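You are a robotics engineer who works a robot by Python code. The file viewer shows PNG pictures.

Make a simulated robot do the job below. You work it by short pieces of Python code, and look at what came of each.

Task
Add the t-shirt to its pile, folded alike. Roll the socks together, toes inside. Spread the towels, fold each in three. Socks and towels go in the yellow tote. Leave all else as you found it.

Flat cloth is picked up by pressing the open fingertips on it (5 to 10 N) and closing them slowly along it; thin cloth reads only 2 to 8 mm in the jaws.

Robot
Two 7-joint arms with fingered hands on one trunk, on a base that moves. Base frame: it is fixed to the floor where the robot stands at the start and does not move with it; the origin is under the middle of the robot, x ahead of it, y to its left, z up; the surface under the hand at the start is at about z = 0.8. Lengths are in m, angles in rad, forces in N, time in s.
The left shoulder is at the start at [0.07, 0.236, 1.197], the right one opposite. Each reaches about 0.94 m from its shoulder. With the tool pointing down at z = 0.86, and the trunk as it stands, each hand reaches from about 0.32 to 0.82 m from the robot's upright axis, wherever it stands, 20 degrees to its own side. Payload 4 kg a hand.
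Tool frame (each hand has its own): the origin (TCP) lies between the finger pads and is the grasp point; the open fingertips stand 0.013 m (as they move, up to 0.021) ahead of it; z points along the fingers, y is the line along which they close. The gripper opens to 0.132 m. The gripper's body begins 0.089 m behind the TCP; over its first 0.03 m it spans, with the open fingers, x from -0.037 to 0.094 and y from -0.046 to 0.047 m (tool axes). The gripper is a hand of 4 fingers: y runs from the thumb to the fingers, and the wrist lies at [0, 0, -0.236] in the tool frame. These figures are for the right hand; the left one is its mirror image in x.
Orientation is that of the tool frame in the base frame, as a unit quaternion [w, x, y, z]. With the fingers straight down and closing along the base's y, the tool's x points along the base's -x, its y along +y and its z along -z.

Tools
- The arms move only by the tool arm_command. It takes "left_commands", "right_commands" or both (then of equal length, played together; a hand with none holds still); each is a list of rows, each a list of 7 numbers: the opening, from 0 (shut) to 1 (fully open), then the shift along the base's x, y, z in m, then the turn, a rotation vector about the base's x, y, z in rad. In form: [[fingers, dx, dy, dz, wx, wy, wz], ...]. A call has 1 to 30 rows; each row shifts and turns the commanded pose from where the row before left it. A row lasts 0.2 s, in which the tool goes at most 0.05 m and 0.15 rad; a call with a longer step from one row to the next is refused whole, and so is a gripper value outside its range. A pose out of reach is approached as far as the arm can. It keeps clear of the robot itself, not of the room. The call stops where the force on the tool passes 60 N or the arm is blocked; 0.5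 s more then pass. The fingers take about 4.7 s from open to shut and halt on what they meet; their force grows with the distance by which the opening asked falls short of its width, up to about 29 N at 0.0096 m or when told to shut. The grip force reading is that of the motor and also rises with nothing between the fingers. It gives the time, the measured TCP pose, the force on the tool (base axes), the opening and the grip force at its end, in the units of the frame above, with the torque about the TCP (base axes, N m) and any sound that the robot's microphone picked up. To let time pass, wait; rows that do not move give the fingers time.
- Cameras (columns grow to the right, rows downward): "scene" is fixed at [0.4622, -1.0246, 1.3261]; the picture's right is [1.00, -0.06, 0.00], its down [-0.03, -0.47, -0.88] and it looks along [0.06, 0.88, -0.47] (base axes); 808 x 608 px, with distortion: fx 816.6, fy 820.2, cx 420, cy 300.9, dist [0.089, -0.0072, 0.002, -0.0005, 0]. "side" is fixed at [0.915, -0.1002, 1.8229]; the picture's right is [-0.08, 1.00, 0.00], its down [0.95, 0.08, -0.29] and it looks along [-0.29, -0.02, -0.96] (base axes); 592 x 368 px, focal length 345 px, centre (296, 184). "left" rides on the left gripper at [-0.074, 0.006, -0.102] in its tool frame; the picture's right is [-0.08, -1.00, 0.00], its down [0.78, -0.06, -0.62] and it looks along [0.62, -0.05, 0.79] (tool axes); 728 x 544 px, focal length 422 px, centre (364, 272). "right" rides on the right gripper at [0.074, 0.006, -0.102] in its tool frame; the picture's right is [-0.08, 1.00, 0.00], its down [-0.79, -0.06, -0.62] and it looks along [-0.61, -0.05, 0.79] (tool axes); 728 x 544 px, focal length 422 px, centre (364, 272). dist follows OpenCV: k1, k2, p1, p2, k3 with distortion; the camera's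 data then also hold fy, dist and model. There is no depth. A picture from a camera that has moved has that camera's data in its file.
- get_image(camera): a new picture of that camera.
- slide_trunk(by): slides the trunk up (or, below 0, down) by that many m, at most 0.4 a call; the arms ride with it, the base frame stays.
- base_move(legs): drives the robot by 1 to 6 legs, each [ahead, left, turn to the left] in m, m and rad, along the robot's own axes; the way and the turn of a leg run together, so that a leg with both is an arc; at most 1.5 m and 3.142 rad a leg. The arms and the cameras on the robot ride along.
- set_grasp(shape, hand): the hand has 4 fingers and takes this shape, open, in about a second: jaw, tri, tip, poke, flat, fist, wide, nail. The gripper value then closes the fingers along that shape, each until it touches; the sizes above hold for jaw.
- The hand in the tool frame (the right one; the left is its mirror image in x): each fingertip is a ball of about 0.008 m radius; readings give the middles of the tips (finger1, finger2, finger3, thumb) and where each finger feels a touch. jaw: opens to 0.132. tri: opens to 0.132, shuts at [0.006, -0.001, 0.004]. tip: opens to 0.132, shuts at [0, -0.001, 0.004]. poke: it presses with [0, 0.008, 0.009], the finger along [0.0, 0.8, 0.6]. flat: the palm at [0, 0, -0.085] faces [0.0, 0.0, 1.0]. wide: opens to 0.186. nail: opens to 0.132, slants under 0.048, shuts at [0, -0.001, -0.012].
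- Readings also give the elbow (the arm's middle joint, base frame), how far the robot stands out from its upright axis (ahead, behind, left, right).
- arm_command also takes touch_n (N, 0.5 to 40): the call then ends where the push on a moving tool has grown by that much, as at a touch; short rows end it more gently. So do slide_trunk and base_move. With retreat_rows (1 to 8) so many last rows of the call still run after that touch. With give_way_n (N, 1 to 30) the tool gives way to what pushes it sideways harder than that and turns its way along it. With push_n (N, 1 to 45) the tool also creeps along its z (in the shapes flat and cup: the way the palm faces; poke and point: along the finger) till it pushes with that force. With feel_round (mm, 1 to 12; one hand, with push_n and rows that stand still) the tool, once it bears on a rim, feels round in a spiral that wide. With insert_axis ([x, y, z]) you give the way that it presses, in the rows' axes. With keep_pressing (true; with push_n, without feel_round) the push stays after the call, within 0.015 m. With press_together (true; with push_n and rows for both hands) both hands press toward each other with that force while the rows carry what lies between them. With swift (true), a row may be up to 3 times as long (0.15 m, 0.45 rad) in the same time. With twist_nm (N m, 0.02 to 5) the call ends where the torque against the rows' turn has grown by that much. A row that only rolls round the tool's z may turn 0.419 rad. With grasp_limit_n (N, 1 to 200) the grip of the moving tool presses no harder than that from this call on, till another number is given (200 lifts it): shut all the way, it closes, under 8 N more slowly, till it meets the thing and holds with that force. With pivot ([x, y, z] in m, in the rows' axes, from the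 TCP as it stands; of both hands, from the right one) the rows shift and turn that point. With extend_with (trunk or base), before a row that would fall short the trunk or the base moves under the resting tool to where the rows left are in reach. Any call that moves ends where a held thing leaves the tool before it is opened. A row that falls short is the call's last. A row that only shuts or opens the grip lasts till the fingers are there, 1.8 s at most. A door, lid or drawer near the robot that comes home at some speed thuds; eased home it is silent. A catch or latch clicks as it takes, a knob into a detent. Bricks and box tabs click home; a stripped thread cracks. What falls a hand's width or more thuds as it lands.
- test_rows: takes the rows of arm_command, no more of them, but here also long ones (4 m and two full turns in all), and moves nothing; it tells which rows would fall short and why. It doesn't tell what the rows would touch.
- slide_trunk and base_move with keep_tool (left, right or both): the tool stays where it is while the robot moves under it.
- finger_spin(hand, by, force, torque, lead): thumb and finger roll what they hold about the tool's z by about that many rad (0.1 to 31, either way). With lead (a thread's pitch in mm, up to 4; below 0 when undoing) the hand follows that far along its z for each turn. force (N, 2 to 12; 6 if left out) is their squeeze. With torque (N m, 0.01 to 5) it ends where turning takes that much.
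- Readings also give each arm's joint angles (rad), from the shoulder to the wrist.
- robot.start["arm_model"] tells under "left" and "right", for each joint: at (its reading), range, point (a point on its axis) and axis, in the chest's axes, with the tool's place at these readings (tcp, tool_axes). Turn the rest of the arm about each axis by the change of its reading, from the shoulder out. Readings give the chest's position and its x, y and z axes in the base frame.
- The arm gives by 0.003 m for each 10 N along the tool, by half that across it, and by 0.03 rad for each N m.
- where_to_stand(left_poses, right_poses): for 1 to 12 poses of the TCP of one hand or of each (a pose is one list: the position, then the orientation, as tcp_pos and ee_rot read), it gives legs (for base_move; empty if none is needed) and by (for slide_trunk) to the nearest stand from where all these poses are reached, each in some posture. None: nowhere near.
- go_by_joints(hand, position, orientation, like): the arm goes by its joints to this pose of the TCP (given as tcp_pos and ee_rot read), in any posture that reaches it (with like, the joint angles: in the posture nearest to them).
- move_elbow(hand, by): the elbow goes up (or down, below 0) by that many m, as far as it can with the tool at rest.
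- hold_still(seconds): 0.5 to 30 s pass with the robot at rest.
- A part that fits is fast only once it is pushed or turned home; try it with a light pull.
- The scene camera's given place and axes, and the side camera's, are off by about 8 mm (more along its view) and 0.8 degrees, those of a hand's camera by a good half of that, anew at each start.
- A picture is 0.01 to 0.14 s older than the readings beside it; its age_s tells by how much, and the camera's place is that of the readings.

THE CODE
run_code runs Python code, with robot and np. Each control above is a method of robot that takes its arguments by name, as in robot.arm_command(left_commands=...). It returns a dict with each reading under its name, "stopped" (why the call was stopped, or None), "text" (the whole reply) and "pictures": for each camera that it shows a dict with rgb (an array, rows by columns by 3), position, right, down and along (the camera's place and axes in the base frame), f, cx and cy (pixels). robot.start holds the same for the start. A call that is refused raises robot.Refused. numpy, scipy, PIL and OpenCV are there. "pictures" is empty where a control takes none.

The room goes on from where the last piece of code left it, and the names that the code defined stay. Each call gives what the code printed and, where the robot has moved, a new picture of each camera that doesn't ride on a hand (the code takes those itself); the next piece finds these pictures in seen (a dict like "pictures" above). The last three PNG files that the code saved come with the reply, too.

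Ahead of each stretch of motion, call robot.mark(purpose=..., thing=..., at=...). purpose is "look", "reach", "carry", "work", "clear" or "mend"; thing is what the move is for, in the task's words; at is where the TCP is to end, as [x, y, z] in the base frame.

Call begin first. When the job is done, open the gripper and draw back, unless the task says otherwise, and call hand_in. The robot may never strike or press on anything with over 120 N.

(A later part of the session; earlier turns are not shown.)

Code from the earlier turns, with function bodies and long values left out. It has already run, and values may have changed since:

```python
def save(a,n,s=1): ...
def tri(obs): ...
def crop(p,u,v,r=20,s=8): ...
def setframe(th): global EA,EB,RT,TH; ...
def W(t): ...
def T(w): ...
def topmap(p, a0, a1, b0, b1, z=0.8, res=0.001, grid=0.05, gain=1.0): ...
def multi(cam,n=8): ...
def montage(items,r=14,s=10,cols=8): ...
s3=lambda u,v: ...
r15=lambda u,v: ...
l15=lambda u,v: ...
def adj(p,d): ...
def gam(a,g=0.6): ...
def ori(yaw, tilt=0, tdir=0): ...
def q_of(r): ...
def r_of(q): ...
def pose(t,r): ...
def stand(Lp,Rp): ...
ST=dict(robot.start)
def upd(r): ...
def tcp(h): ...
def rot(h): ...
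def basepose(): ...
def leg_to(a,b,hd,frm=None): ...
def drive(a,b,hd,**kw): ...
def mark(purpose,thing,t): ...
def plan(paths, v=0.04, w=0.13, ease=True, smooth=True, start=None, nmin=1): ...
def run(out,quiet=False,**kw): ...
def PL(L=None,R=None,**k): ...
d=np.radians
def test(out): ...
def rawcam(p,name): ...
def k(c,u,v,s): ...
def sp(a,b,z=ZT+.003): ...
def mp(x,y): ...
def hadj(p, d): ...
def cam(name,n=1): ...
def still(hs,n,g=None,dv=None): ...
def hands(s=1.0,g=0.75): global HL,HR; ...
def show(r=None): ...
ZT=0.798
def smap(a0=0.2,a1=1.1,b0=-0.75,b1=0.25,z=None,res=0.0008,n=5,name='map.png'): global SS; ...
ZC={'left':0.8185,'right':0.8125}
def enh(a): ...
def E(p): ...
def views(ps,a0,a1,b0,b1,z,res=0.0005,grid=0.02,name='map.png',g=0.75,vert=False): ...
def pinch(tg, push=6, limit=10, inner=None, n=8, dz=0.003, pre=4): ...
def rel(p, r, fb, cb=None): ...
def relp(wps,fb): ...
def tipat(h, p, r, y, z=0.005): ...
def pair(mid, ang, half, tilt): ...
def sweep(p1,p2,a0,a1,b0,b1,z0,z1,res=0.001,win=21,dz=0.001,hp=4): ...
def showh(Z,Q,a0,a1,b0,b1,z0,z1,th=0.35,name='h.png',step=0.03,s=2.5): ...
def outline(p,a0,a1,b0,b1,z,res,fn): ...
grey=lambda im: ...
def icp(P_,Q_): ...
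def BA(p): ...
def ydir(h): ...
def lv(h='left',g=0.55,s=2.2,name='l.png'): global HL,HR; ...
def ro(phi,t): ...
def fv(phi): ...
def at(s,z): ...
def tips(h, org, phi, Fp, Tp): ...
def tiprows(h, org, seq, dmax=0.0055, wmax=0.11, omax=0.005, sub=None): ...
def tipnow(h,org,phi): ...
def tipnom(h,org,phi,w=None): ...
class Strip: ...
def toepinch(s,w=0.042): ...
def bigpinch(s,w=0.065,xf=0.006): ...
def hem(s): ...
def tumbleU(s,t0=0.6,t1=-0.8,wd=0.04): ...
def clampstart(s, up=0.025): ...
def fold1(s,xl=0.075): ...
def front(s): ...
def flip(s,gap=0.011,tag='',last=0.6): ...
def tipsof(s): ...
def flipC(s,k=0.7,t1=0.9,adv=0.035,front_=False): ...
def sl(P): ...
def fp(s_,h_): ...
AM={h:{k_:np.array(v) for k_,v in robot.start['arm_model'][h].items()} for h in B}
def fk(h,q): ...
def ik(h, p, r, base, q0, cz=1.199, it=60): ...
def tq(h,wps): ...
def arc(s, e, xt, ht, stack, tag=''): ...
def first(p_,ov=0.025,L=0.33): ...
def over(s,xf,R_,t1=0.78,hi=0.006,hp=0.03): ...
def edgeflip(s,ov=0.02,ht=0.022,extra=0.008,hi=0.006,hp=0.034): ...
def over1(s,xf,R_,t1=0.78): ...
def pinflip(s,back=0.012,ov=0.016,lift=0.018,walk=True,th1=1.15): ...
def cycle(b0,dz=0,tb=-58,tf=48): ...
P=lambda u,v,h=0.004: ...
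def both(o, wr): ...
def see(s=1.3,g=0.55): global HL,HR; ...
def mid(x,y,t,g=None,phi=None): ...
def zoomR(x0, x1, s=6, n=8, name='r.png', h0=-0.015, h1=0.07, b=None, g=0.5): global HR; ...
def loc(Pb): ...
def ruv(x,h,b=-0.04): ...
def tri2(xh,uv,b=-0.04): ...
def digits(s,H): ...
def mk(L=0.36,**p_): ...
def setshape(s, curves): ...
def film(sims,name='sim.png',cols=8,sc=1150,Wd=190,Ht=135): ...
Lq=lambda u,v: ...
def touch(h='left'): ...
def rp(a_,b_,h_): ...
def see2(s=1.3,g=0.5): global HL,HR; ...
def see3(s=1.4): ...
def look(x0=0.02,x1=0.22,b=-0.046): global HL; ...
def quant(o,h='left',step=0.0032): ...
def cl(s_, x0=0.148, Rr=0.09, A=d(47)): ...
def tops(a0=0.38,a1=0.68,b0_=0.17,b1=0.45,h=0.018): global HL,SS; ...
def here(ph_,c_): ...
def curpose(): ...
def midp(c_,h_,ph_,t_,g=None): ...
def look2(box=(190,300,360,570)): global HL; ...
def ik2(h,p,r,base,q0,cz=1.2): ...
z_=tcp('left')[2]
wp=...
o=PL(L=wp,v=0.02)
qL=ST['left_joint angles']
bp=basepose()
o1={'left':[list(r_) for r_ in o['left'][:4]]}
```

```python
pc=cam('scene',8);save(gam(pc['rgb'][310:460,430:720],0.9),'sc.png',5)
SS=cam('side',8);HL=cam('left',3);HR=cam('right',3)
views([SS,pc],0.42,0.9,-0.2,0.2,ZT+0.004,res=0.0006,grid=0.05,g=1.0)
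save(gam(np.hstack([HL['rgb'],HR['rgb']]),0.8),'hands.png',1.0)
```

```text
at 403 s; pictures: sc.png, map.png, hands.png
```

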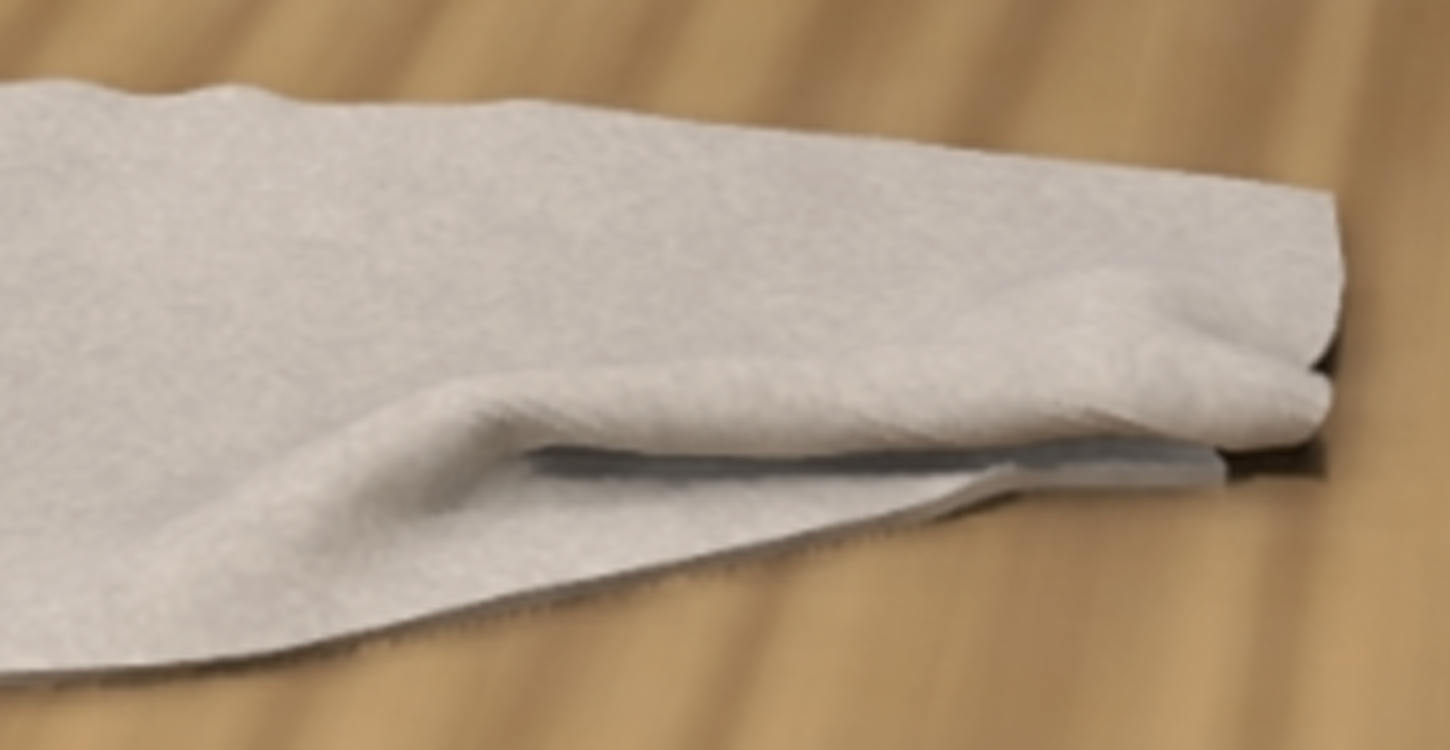

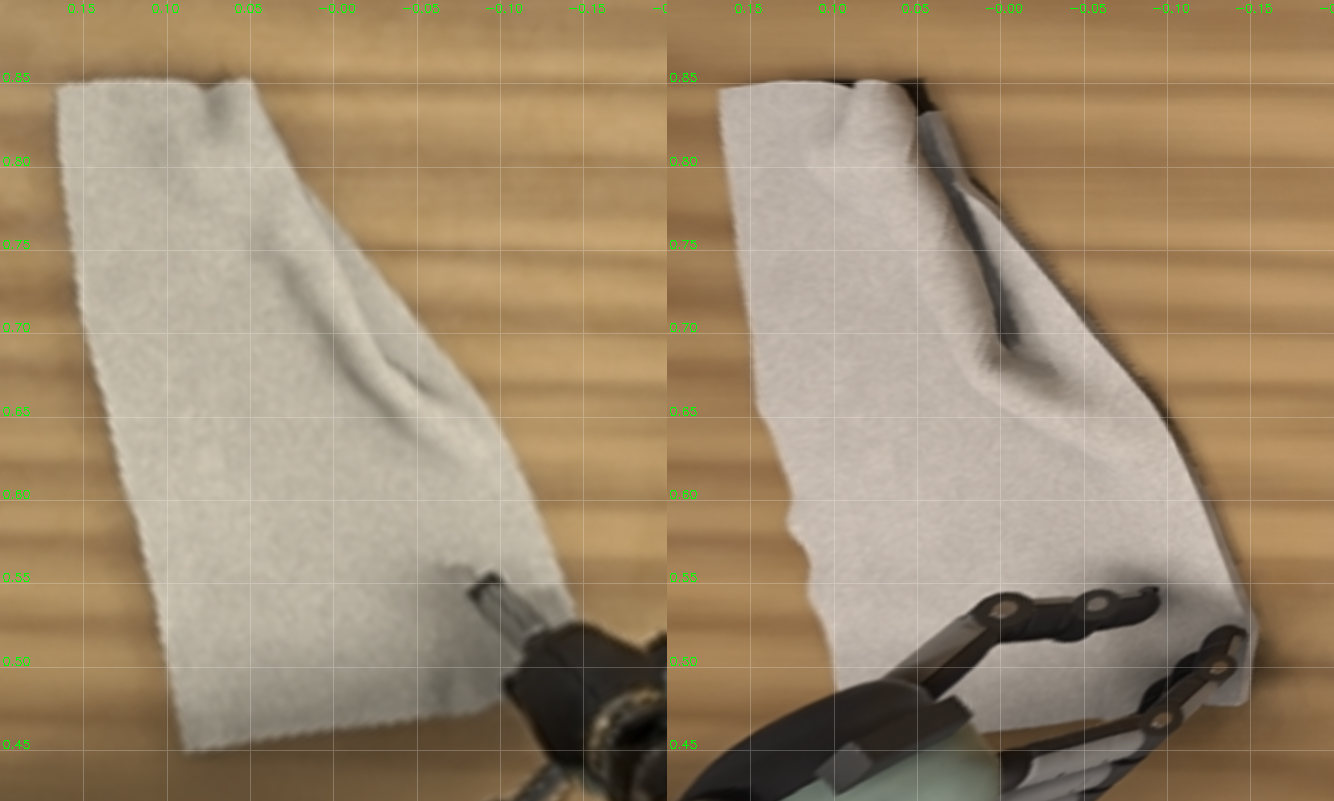

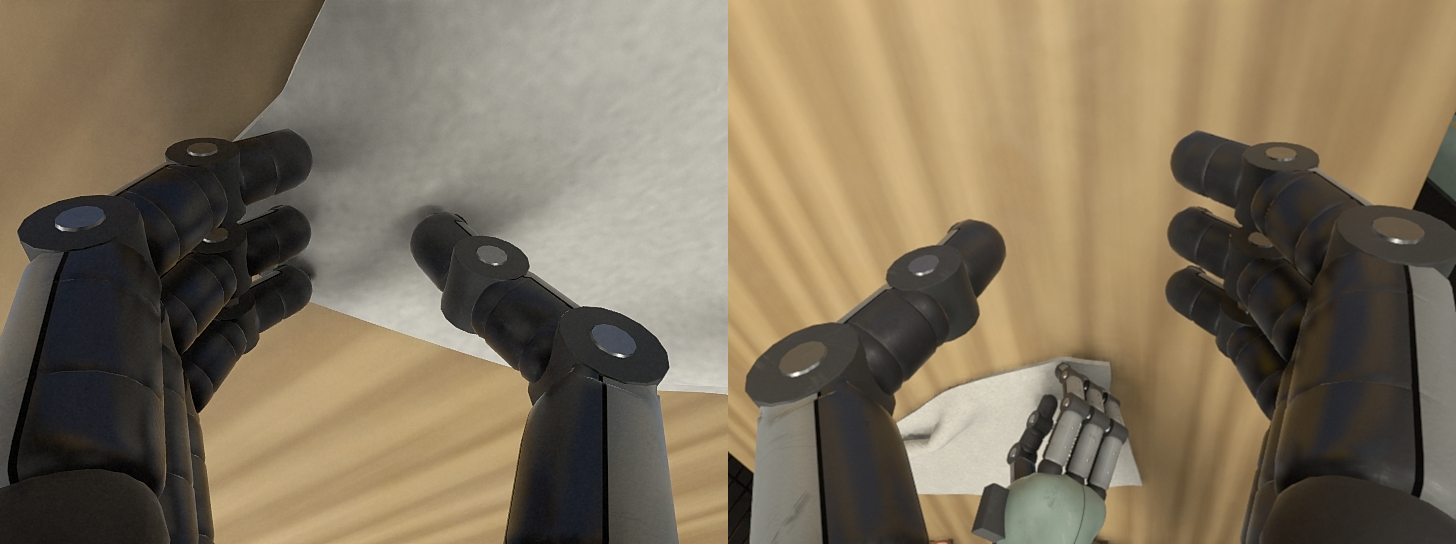

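```python
z_=tcp('left')[2]
wp=[((0.425,-0.125,z_),ori(d(216)))]
o=PL(L=wp,v=0.018)
mark('work','white towel',wp[-1][0])
if test(o): run(o,push_n=4)
pc=cam('scene',8);save(gam(pc['rgb'][300:480,200:700],0.9),'sc.png',3)
SS=cam('side',8)
views([SS,pc],0.32,0.84,-0.24,0.18,ZT+0.004,res=0.0006,grid=0.05,g=1.0)
```

```text
7 rows: every row is in reach
l p [ 0.426  -0.1244  0.8194] y [-0.81 -0.59 -0.  ] z [ 0.01 -0.   -1.  ] open 0.0294 grip 0.1 F [ 2.3 -0.2  5.5] q [ 1.45  0.   -1.69  1.82 -1.48 -0.16  0.88] elb [0.47 0.15 1.16]
r p [ 0.4602 -0.3805  0.9498] y [-1.    0.   -0.08] z [ 0.08  0.   -1.  ] open 0.0497 grip 0.0 F [ 0.4 -0.4 -0.2] q [ 2.22  1.2  -2.13  2.33 -1.42  0.13 -0.49] elb [ 0.26 -0.6   1.29]
t 405.3 base [ 0.0588 -0.0507 -0.006 ] chest z 1.2101 03:45
at 405 s; pictures: scene, side, sc.png, map.png
```

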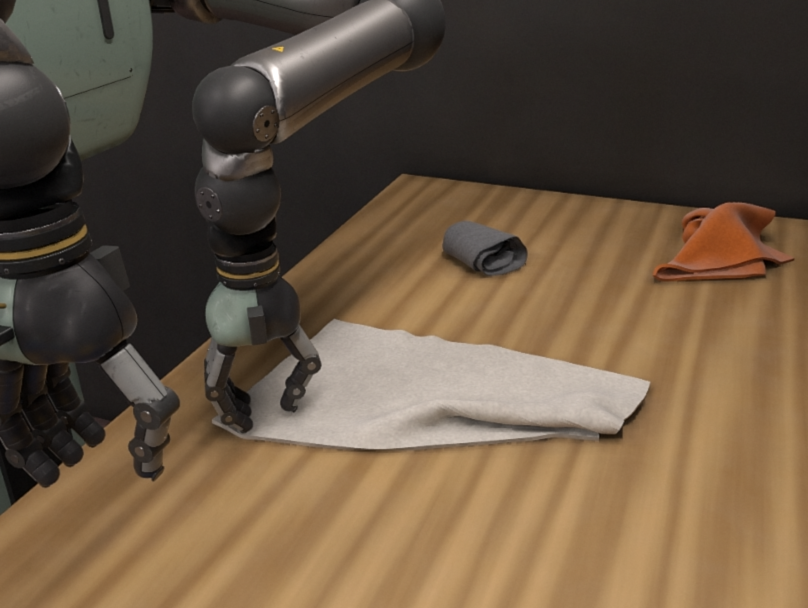

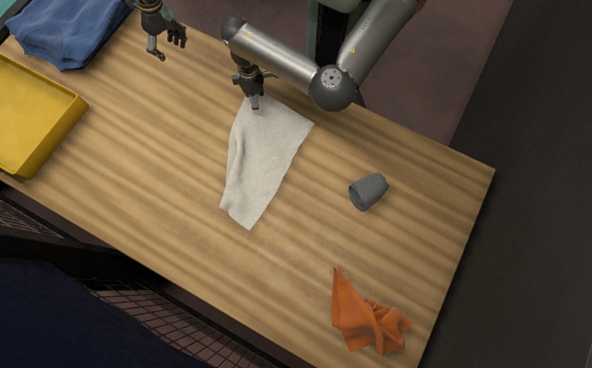

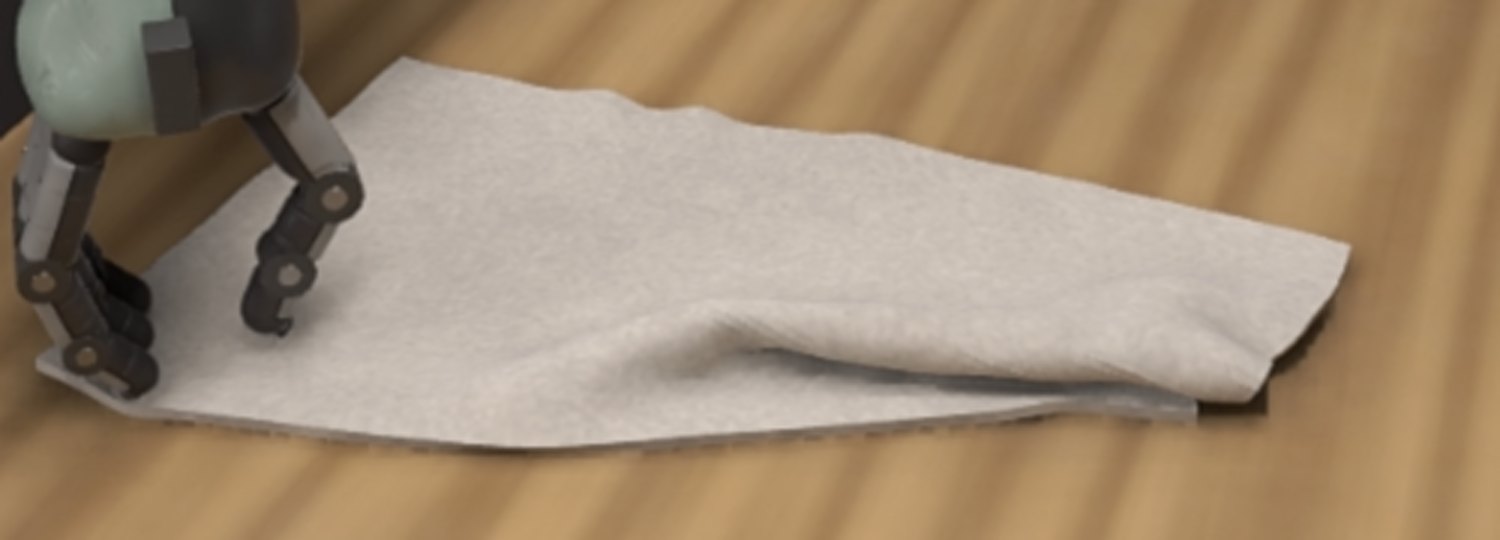

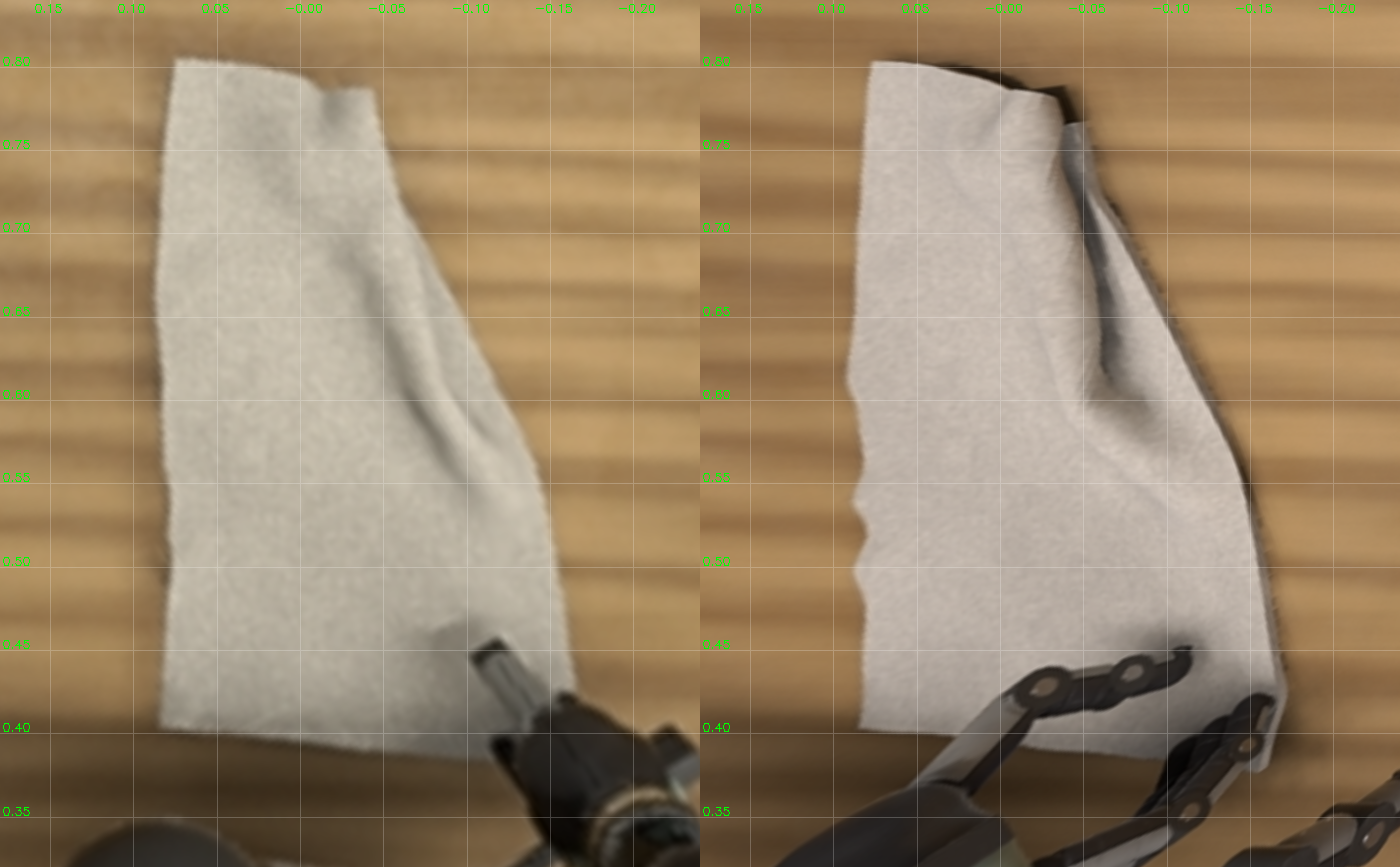

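```python
yR=d(117);pR=np.r_[np.array([0.655,-0.091])-0.043*fv(yR)[:2],0.84]
L=[(tcp('left')+[0.005,0.005,0.035],None,0.04),((0.60,0.0,0.89),ori(d(212)),0.04),((0.745,0.032,0.835),ori(d(210)),0.04)]
R=[(tcp('right')+[0.01,0.005,0],None,0.07),((0.56,-0.29,0.92),ori(d(155)),0.07),(pR,ori(yR),0.07)]
o=PL(L=L,R=R,v=0.035)
mark('reach','white towel',pR)
if test(o): run(o)
HR=cam('right',4);HL=cam('left',3);pc=cam('scene',5)
views([HR,pc],0.55,0.84,-0.22,0.05,ZT+0.004,res=0.0004,grid=0.02,g=0.9)
save(gam(np.hstack([HL['rgb'],HR['rgb']]),0.8),'hands.png',1.0)
```

```text
15 rows: every row is in reach
l p [0.7463 0.0305 0.8346] y [-0.87 -0.5   0.  ] z [-0.  0. -1.] open 0.0395 grip 0.1 F [-0.1 -0.4 -0.1] q [ 1.67 -0.05 -2.28  0.74 -1.12  0.58 -0.15] elb [0.48 0.14 1.23]
r p [ 0.6742 -0.1281  0.8402] y [-0.46  0.89 -0.01] z [ 0.   -0.01 -1.  ] open 0.0684 grip 0.1 F [ 0.7 -0.3 -0.2] q [ 1.71  0.16 -2.04  1.22 -1.2   0.27  0.6 ] elb [ 0.47 -0.32  1.25]
t 409.4 base [ 0.0587 -0.0506 -0.006 ] chest z 1.2097 03:46
at 409 s; pictures: scene, side, map.png, hands.png
```

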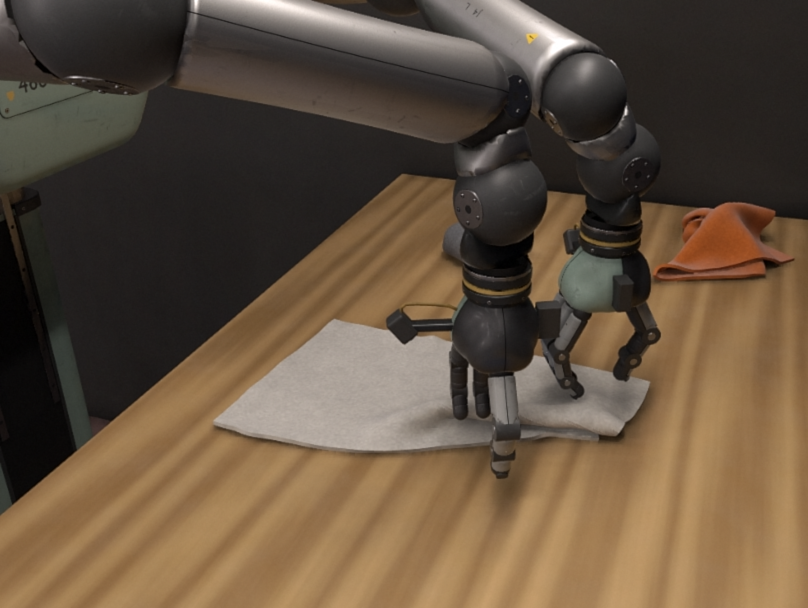

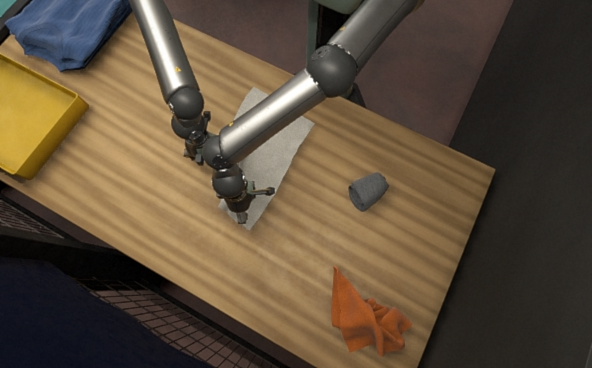

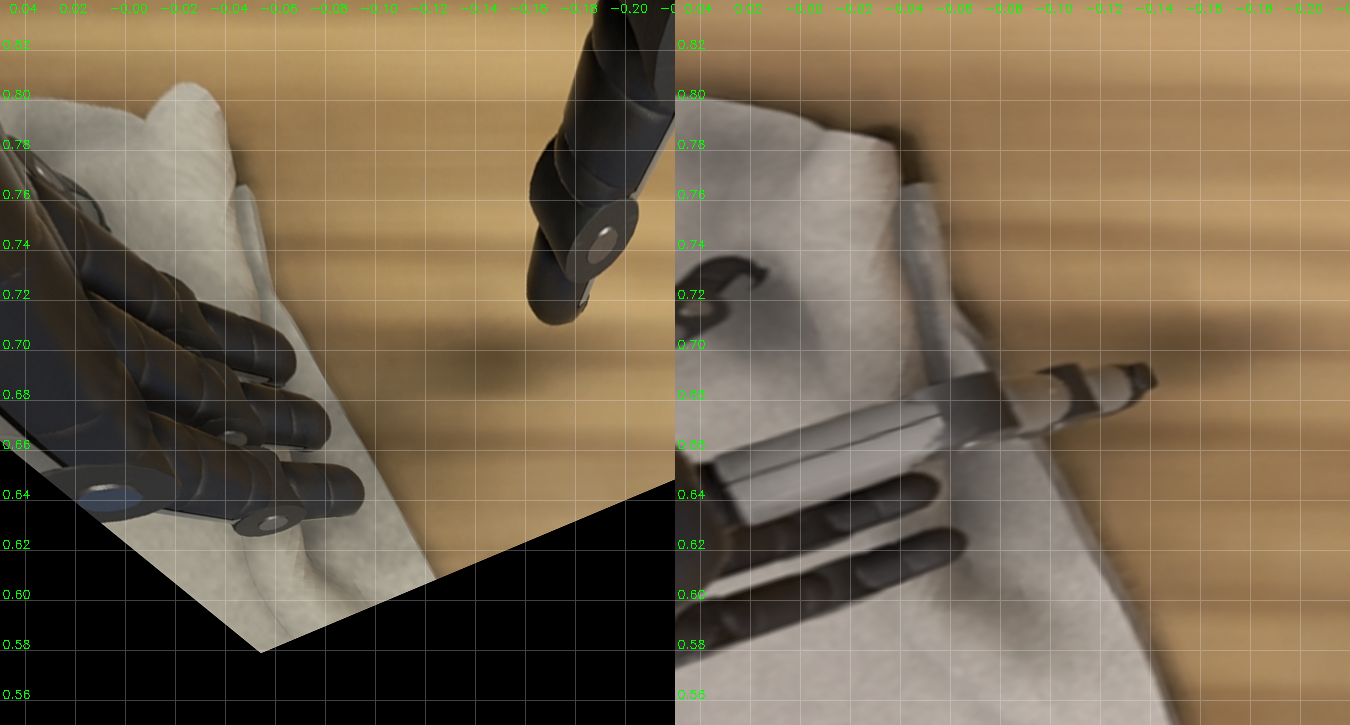

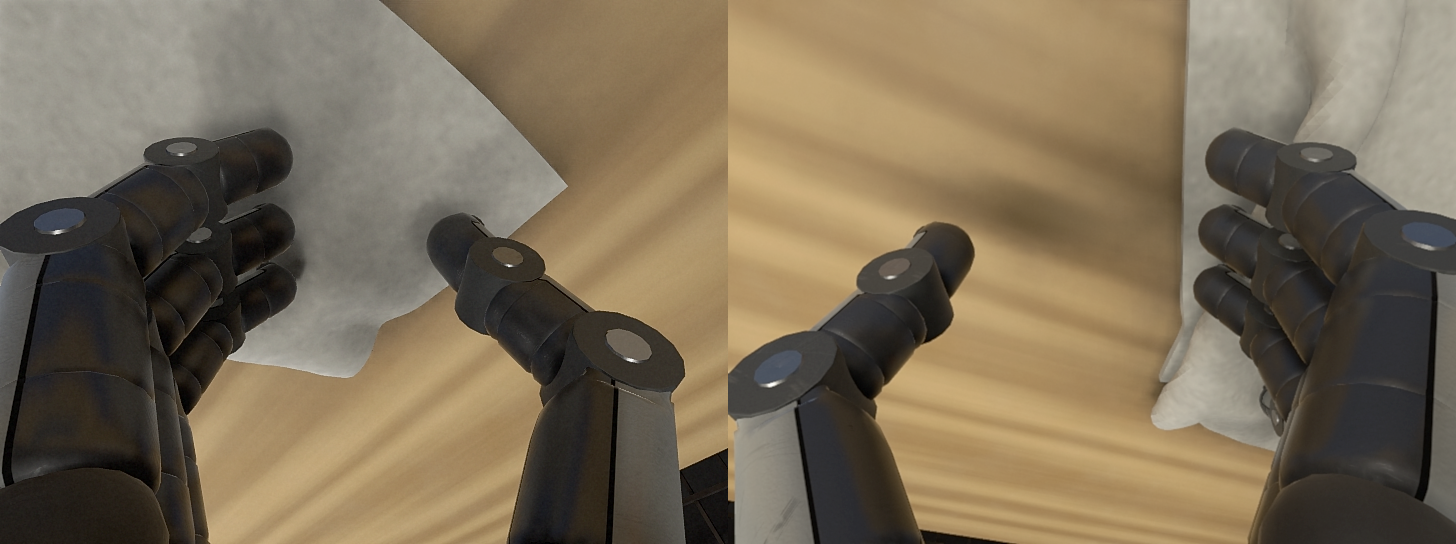

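```python
pR=np.r_[np.array([0.656,-0.089])-0.043*fv(yR)[:2],0.817]
o=PL(L=[((0.74,0.052,0.823),ori(d(192)),0.04)],R=[(pR,ori(yR),0.07)],v=0.012,w=0.1)
mark('reach','white towel',pR)
run(o,quiet=True)
run(still(['left','right'],3),push_n=4)
z_=tcp('right')[2]
y2=d(90);p2=np.r_[np.array([0.672,-0.158])-0.043*fv(y2)[:2],z_]
o=PL(L=[(tcp('left'),None)],R=[(p2,ori(y2))],v=0.011,w=0.08)
mark('work','white towel',p2)
if test(o): run(o,push_n=4)
HR=cam('right',4);HL=cam('left',3);pc=cam('scene',5);SS=cam('side',5)
views([HR,pc,SS],0.5,0.84,-0.24,0.1,ZT+0.004,res=0.0007,grid=0.02,g=0.9)
save(gam(np.hstack([HL['rgb'],HR['rgb']]),0.8),'hands.png',1.0)
```

```text
l p [0.74   0.052  0.8197] y [-0.98 -0.21  0.  ] z [ 0.  0. -1.] open 0.0393 grip 0.2 F [0.4 0.2 2.2] q [ 1.66  0.03 -2.23  0.82 -1.11  0.5  -0.48] elb [0.48 0.17 1.22]
r p [ 0.676  -0.1276  0.8129] y [-0.45  0.89  0.01] z [-0.    0.01 -1.  ] open 0.0686 grip 0.1 F [1.  0.3 1.6] q [ 1.66  0.15 -2.05  1.18 -1.16  0.26  0.58] elb [ 0.48 -0.31  1.23]
t 412.6 base [ 0.0587 -0.0506 -0.006 ] chest z 1.2109 03:47
8 rows: every row is in reach
l p [0.74   0.0518 0.8189] y [-0.98 -0.21  0.  ] z [-0.  0. -1.] open 0.0398 grip 0.0 F [-0.2  0.   4.6] q [ 1.65  0.02 -2.24  0.8  -1.11  0.5  -0.48] elb [0.48 0.17 1.22]
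r p [ 0.6715 -0.1997  0.8122] y [-0.  1.  0.] z [-0.  0. -1.] open 0.0697 grip 0.1 F [0.4 1.6 4.2] q [ 1.63  0.34 -1.97  1.27 -1.22  0.16  0.94] elb [ 0.46 -0.38  1.22]
t 414.7 base [ 0.0587 -0.0506 -0.006 ] chest z 1.2109 03:47
at 415 s; pictures: scene, side, map.png, hands.png
```

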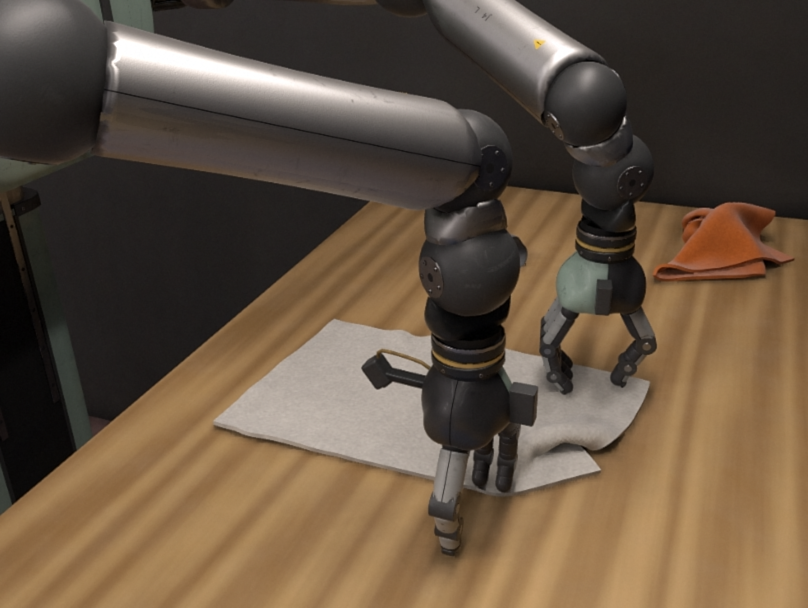

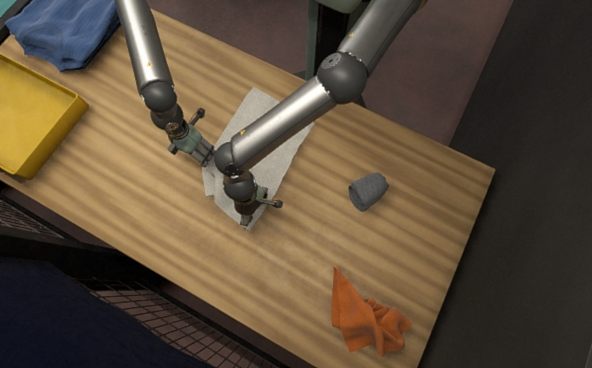

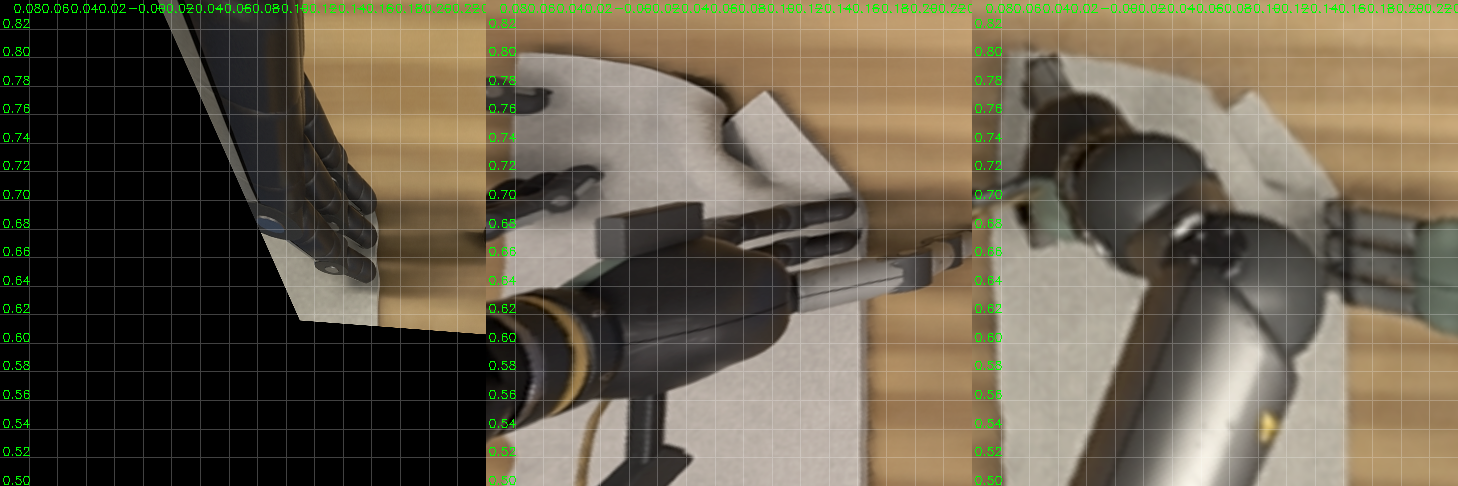

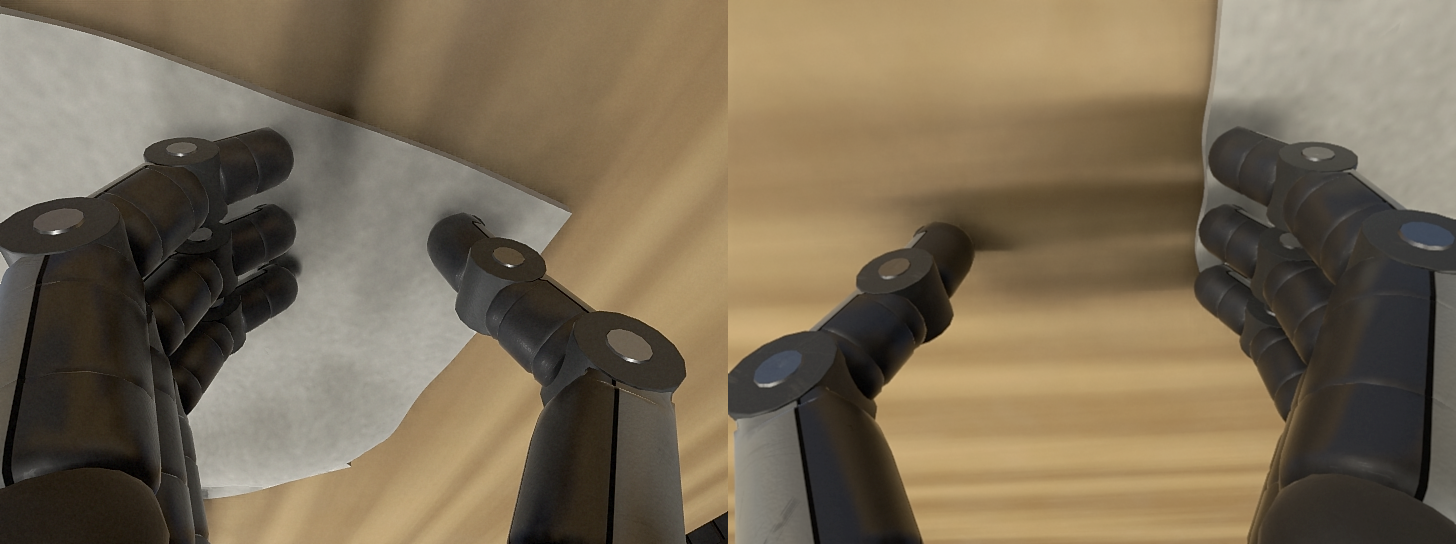

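```python
y1=d(129);p1=np.r_[np.array([0.743,-0.112])-0.033*fv(y1)[:2],0.816]
R=[(tcp('right')+[0.002,-0.002,0.022],None,0.05),(p1+[0,-0.004,0.022],ori(y1),0.05),(p1,ori(y1),0.05)]
o=PL(R=R,v=0.022,w=0.14)
mark('reach','white towel',p1)
if test(o):
    run(o,quiet=True)
    run(still(['right'],3),push_n=4)
    z_=tcp('right')[2]
    y2=d(90);p2=np.r_[np.array([0.760,-0.157])-0.033*fv(y2)[:2],z_]
    o=PL(R=[(p2,ori(y2))],v=0.009,w=0.1)
    mark('work','white towel',p2)
    if test(o): run(o,push_n=4)
HR=cam('right',4);HL=cam('left',3);pc=cam('scene',5);SS=cam('side',5)
views([pc,SS],0.36,0.84,-0.24,0.12,ZT+0.004,res=0.0006,grid=0.04,g=0.9)
save(gam(np.hstack([HL['rgb'],HR['rgb']]),0.8),'hands.png',1.0)
```

```text
9 rows: every row is in reach
l p [0.7398 0.0518 0.819 ] y [-0.98 -0.21  0.  ] z [-0. -0. -1.] open 0.0398 grip 0.0 F [ 0.3 -0.3  4.3] q [ 1.65  0.03 -2.23  0.81 -1.11  0.5  -0.48] elb [0.48 0.17 1.22]
r p [ 0.7659 -0.1379  0.8157] y [-0.63  0.78 -0.  ] z [ 0. -0. -1.] open 0.0502 grip 0.2 F [ 0.3 -1.4  4.1] q [ 1.55 -0.2  -2.5   0.4  -1.07  0.8   0.15] elb [ 0.46 -0.2   1.18]
t 418.0 base [ 0.0587 -0.0506 -0.006 ] chest z 1.2109 03:47
8 rows: every row is in reach
l p [0.7399 0.0518 0.8189] y [-0.98 -0.21  0.  ] z [ 0.  0. -1.] open 0.0393 grip 0.0 F [ 0.1 -0.1  4.6] q [ 1.65  0.03 -2.23  0.81 -1.11  0.5  -0.48] elb [0.48 0.17 1.22]
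r p [ 0.761  -0.1892  0.8154] y [-0.01  1.    0.  ] z [ 0.  0. -1.] open 0.0499 grip 0.0 F [0.3 1.1 4. ] q [ 1.48 -0.14 -2.16  0.2  -1.33  0.54  0.43] elb [ 0.47 -0.21  1.16]
t 420.1 base [ 0.0588 -0.0507 -0.006 ] chest z 1.2109 03:48
at 420 s; pictures: scene, side, map.png, hands.png
```

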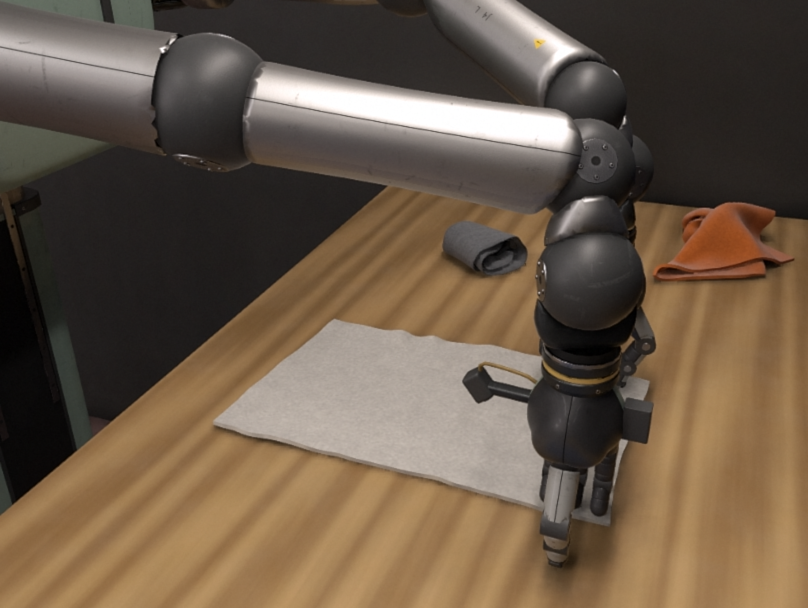

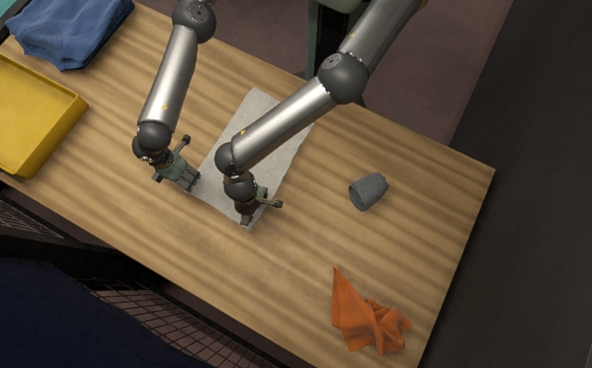

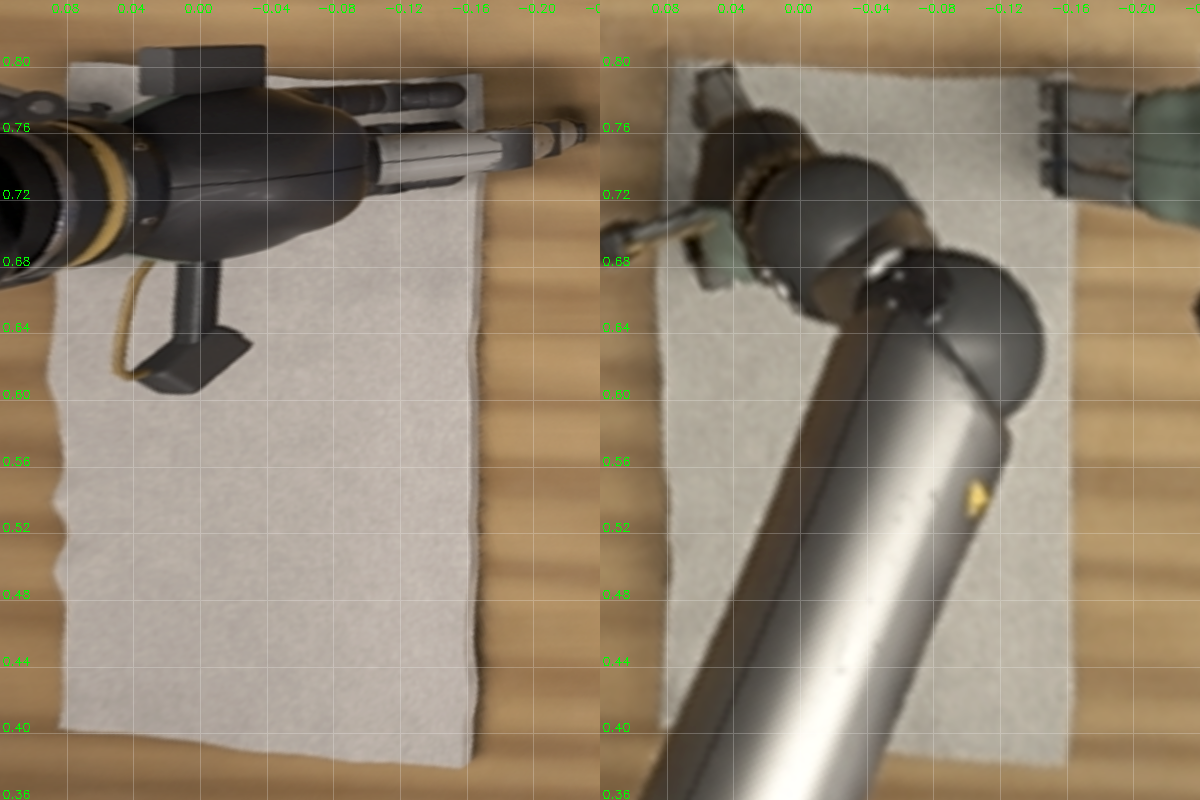

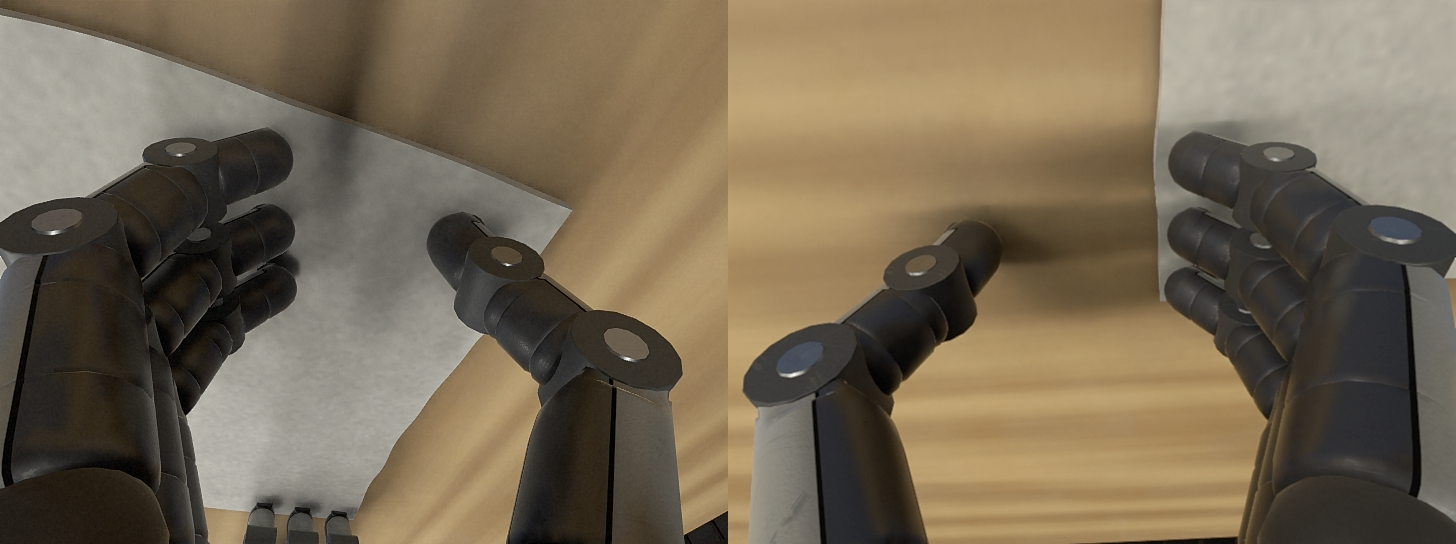

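```python
def cpose(h,corner,out,g,inset=0.010,outer='thumb',z=None):
    # TCP for a diagonal corner pinch; out = direction (rad) in which the corner points
    e_=fv(out);c_=np.r_[corner[:2],0]
    if outer=='thumb': p_=c_-e_*(inset+g/2+0.010);yaw=out+np.pi
    else: p_=c_-e_*(inset+g/2+0.008);yaw=out
    p_[2]=(ZC[h]+0.002) if z is None else z
    return p_,ori(yaw)
G=0.04
cD=np.array([0.804,0.076]);cC=np.array([0.796,-0.166])
pL,rL=cpose('left',cD,d(44),G);pR,rR=cpose('right',cC,d(-46),G)
bp=basepose();fb=(bp[0]+0.025,bp[1]+0.005,0.0)
L=[(tcp('left')+[0,0,0.025],None,G),rel(pL+[0,0,0.045],rL,fb)+(G,)]
R=[(tcp('right')+[-0.002,0,0.025],None,G),rel(pR+[0,0,0.045],rR,fb)+(G,)]
o=PL(L=L,R=R,v=0.025)
mark('reach','white towel',pR+[0,0,0.045])
if test(o):
    run(o,quiet=True)
    drive(*fb)
HR=cam('right',4);HL=cam('left',4);pc=cam('scene',5);SS=cam('side',5)
views([pc,SS],0.36,0.84,-0.24,0.12,ZT+0.004,res=0.0006,grid=0.04,g=0.9,name='m2.png')
save(np.hstack([gam(topmap(HL,0.72,0.84,0.0,0.12,z=ZT+0.004,res=0.0002,grid=0.01),0.8),gam(topmap(HR,0.72,0.84,-0.21,-0.09,z=ZT+0.004,res=0.0002,grid=0.01),0.8)]),'map.png')
save(gam(np.hstack([HL['rgb'],HR['rgb']]),0.8),'hands.png',1.0)
```

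```text
8 rows: every row is in reach
l p [0.7754 0.0496 0.8627] y [-0.72 -0.69 -0.  ] z [ 0. -0. -1.] open 0.0408 grip 0.2 F [-0.1  0.1  0.1] q [ 1.66 -0.02 -2.12  0.67 -1.28  0.48 -0.06] elb [0.5  0.16 1.23]
r p [ 0.7648 -0.1383  0.8571] y [-0.69  0.72 -0.01] z [ 0.   -0.01 -1.  ] open 0.0408 grip 0.0 F [ 0.3 -0.2 -0.3] q [ 1.69  0.01 -2.15  0.8  -1.23  0.47  0.08] elb [ 0.5  -0.26  1.24]
t 424.5 base [ 0.0839 -0.046   0.003 ] chest z 1.2114 03:49
at 425 s; pictures: scene, side, m2.png, map.png, hands.png
```

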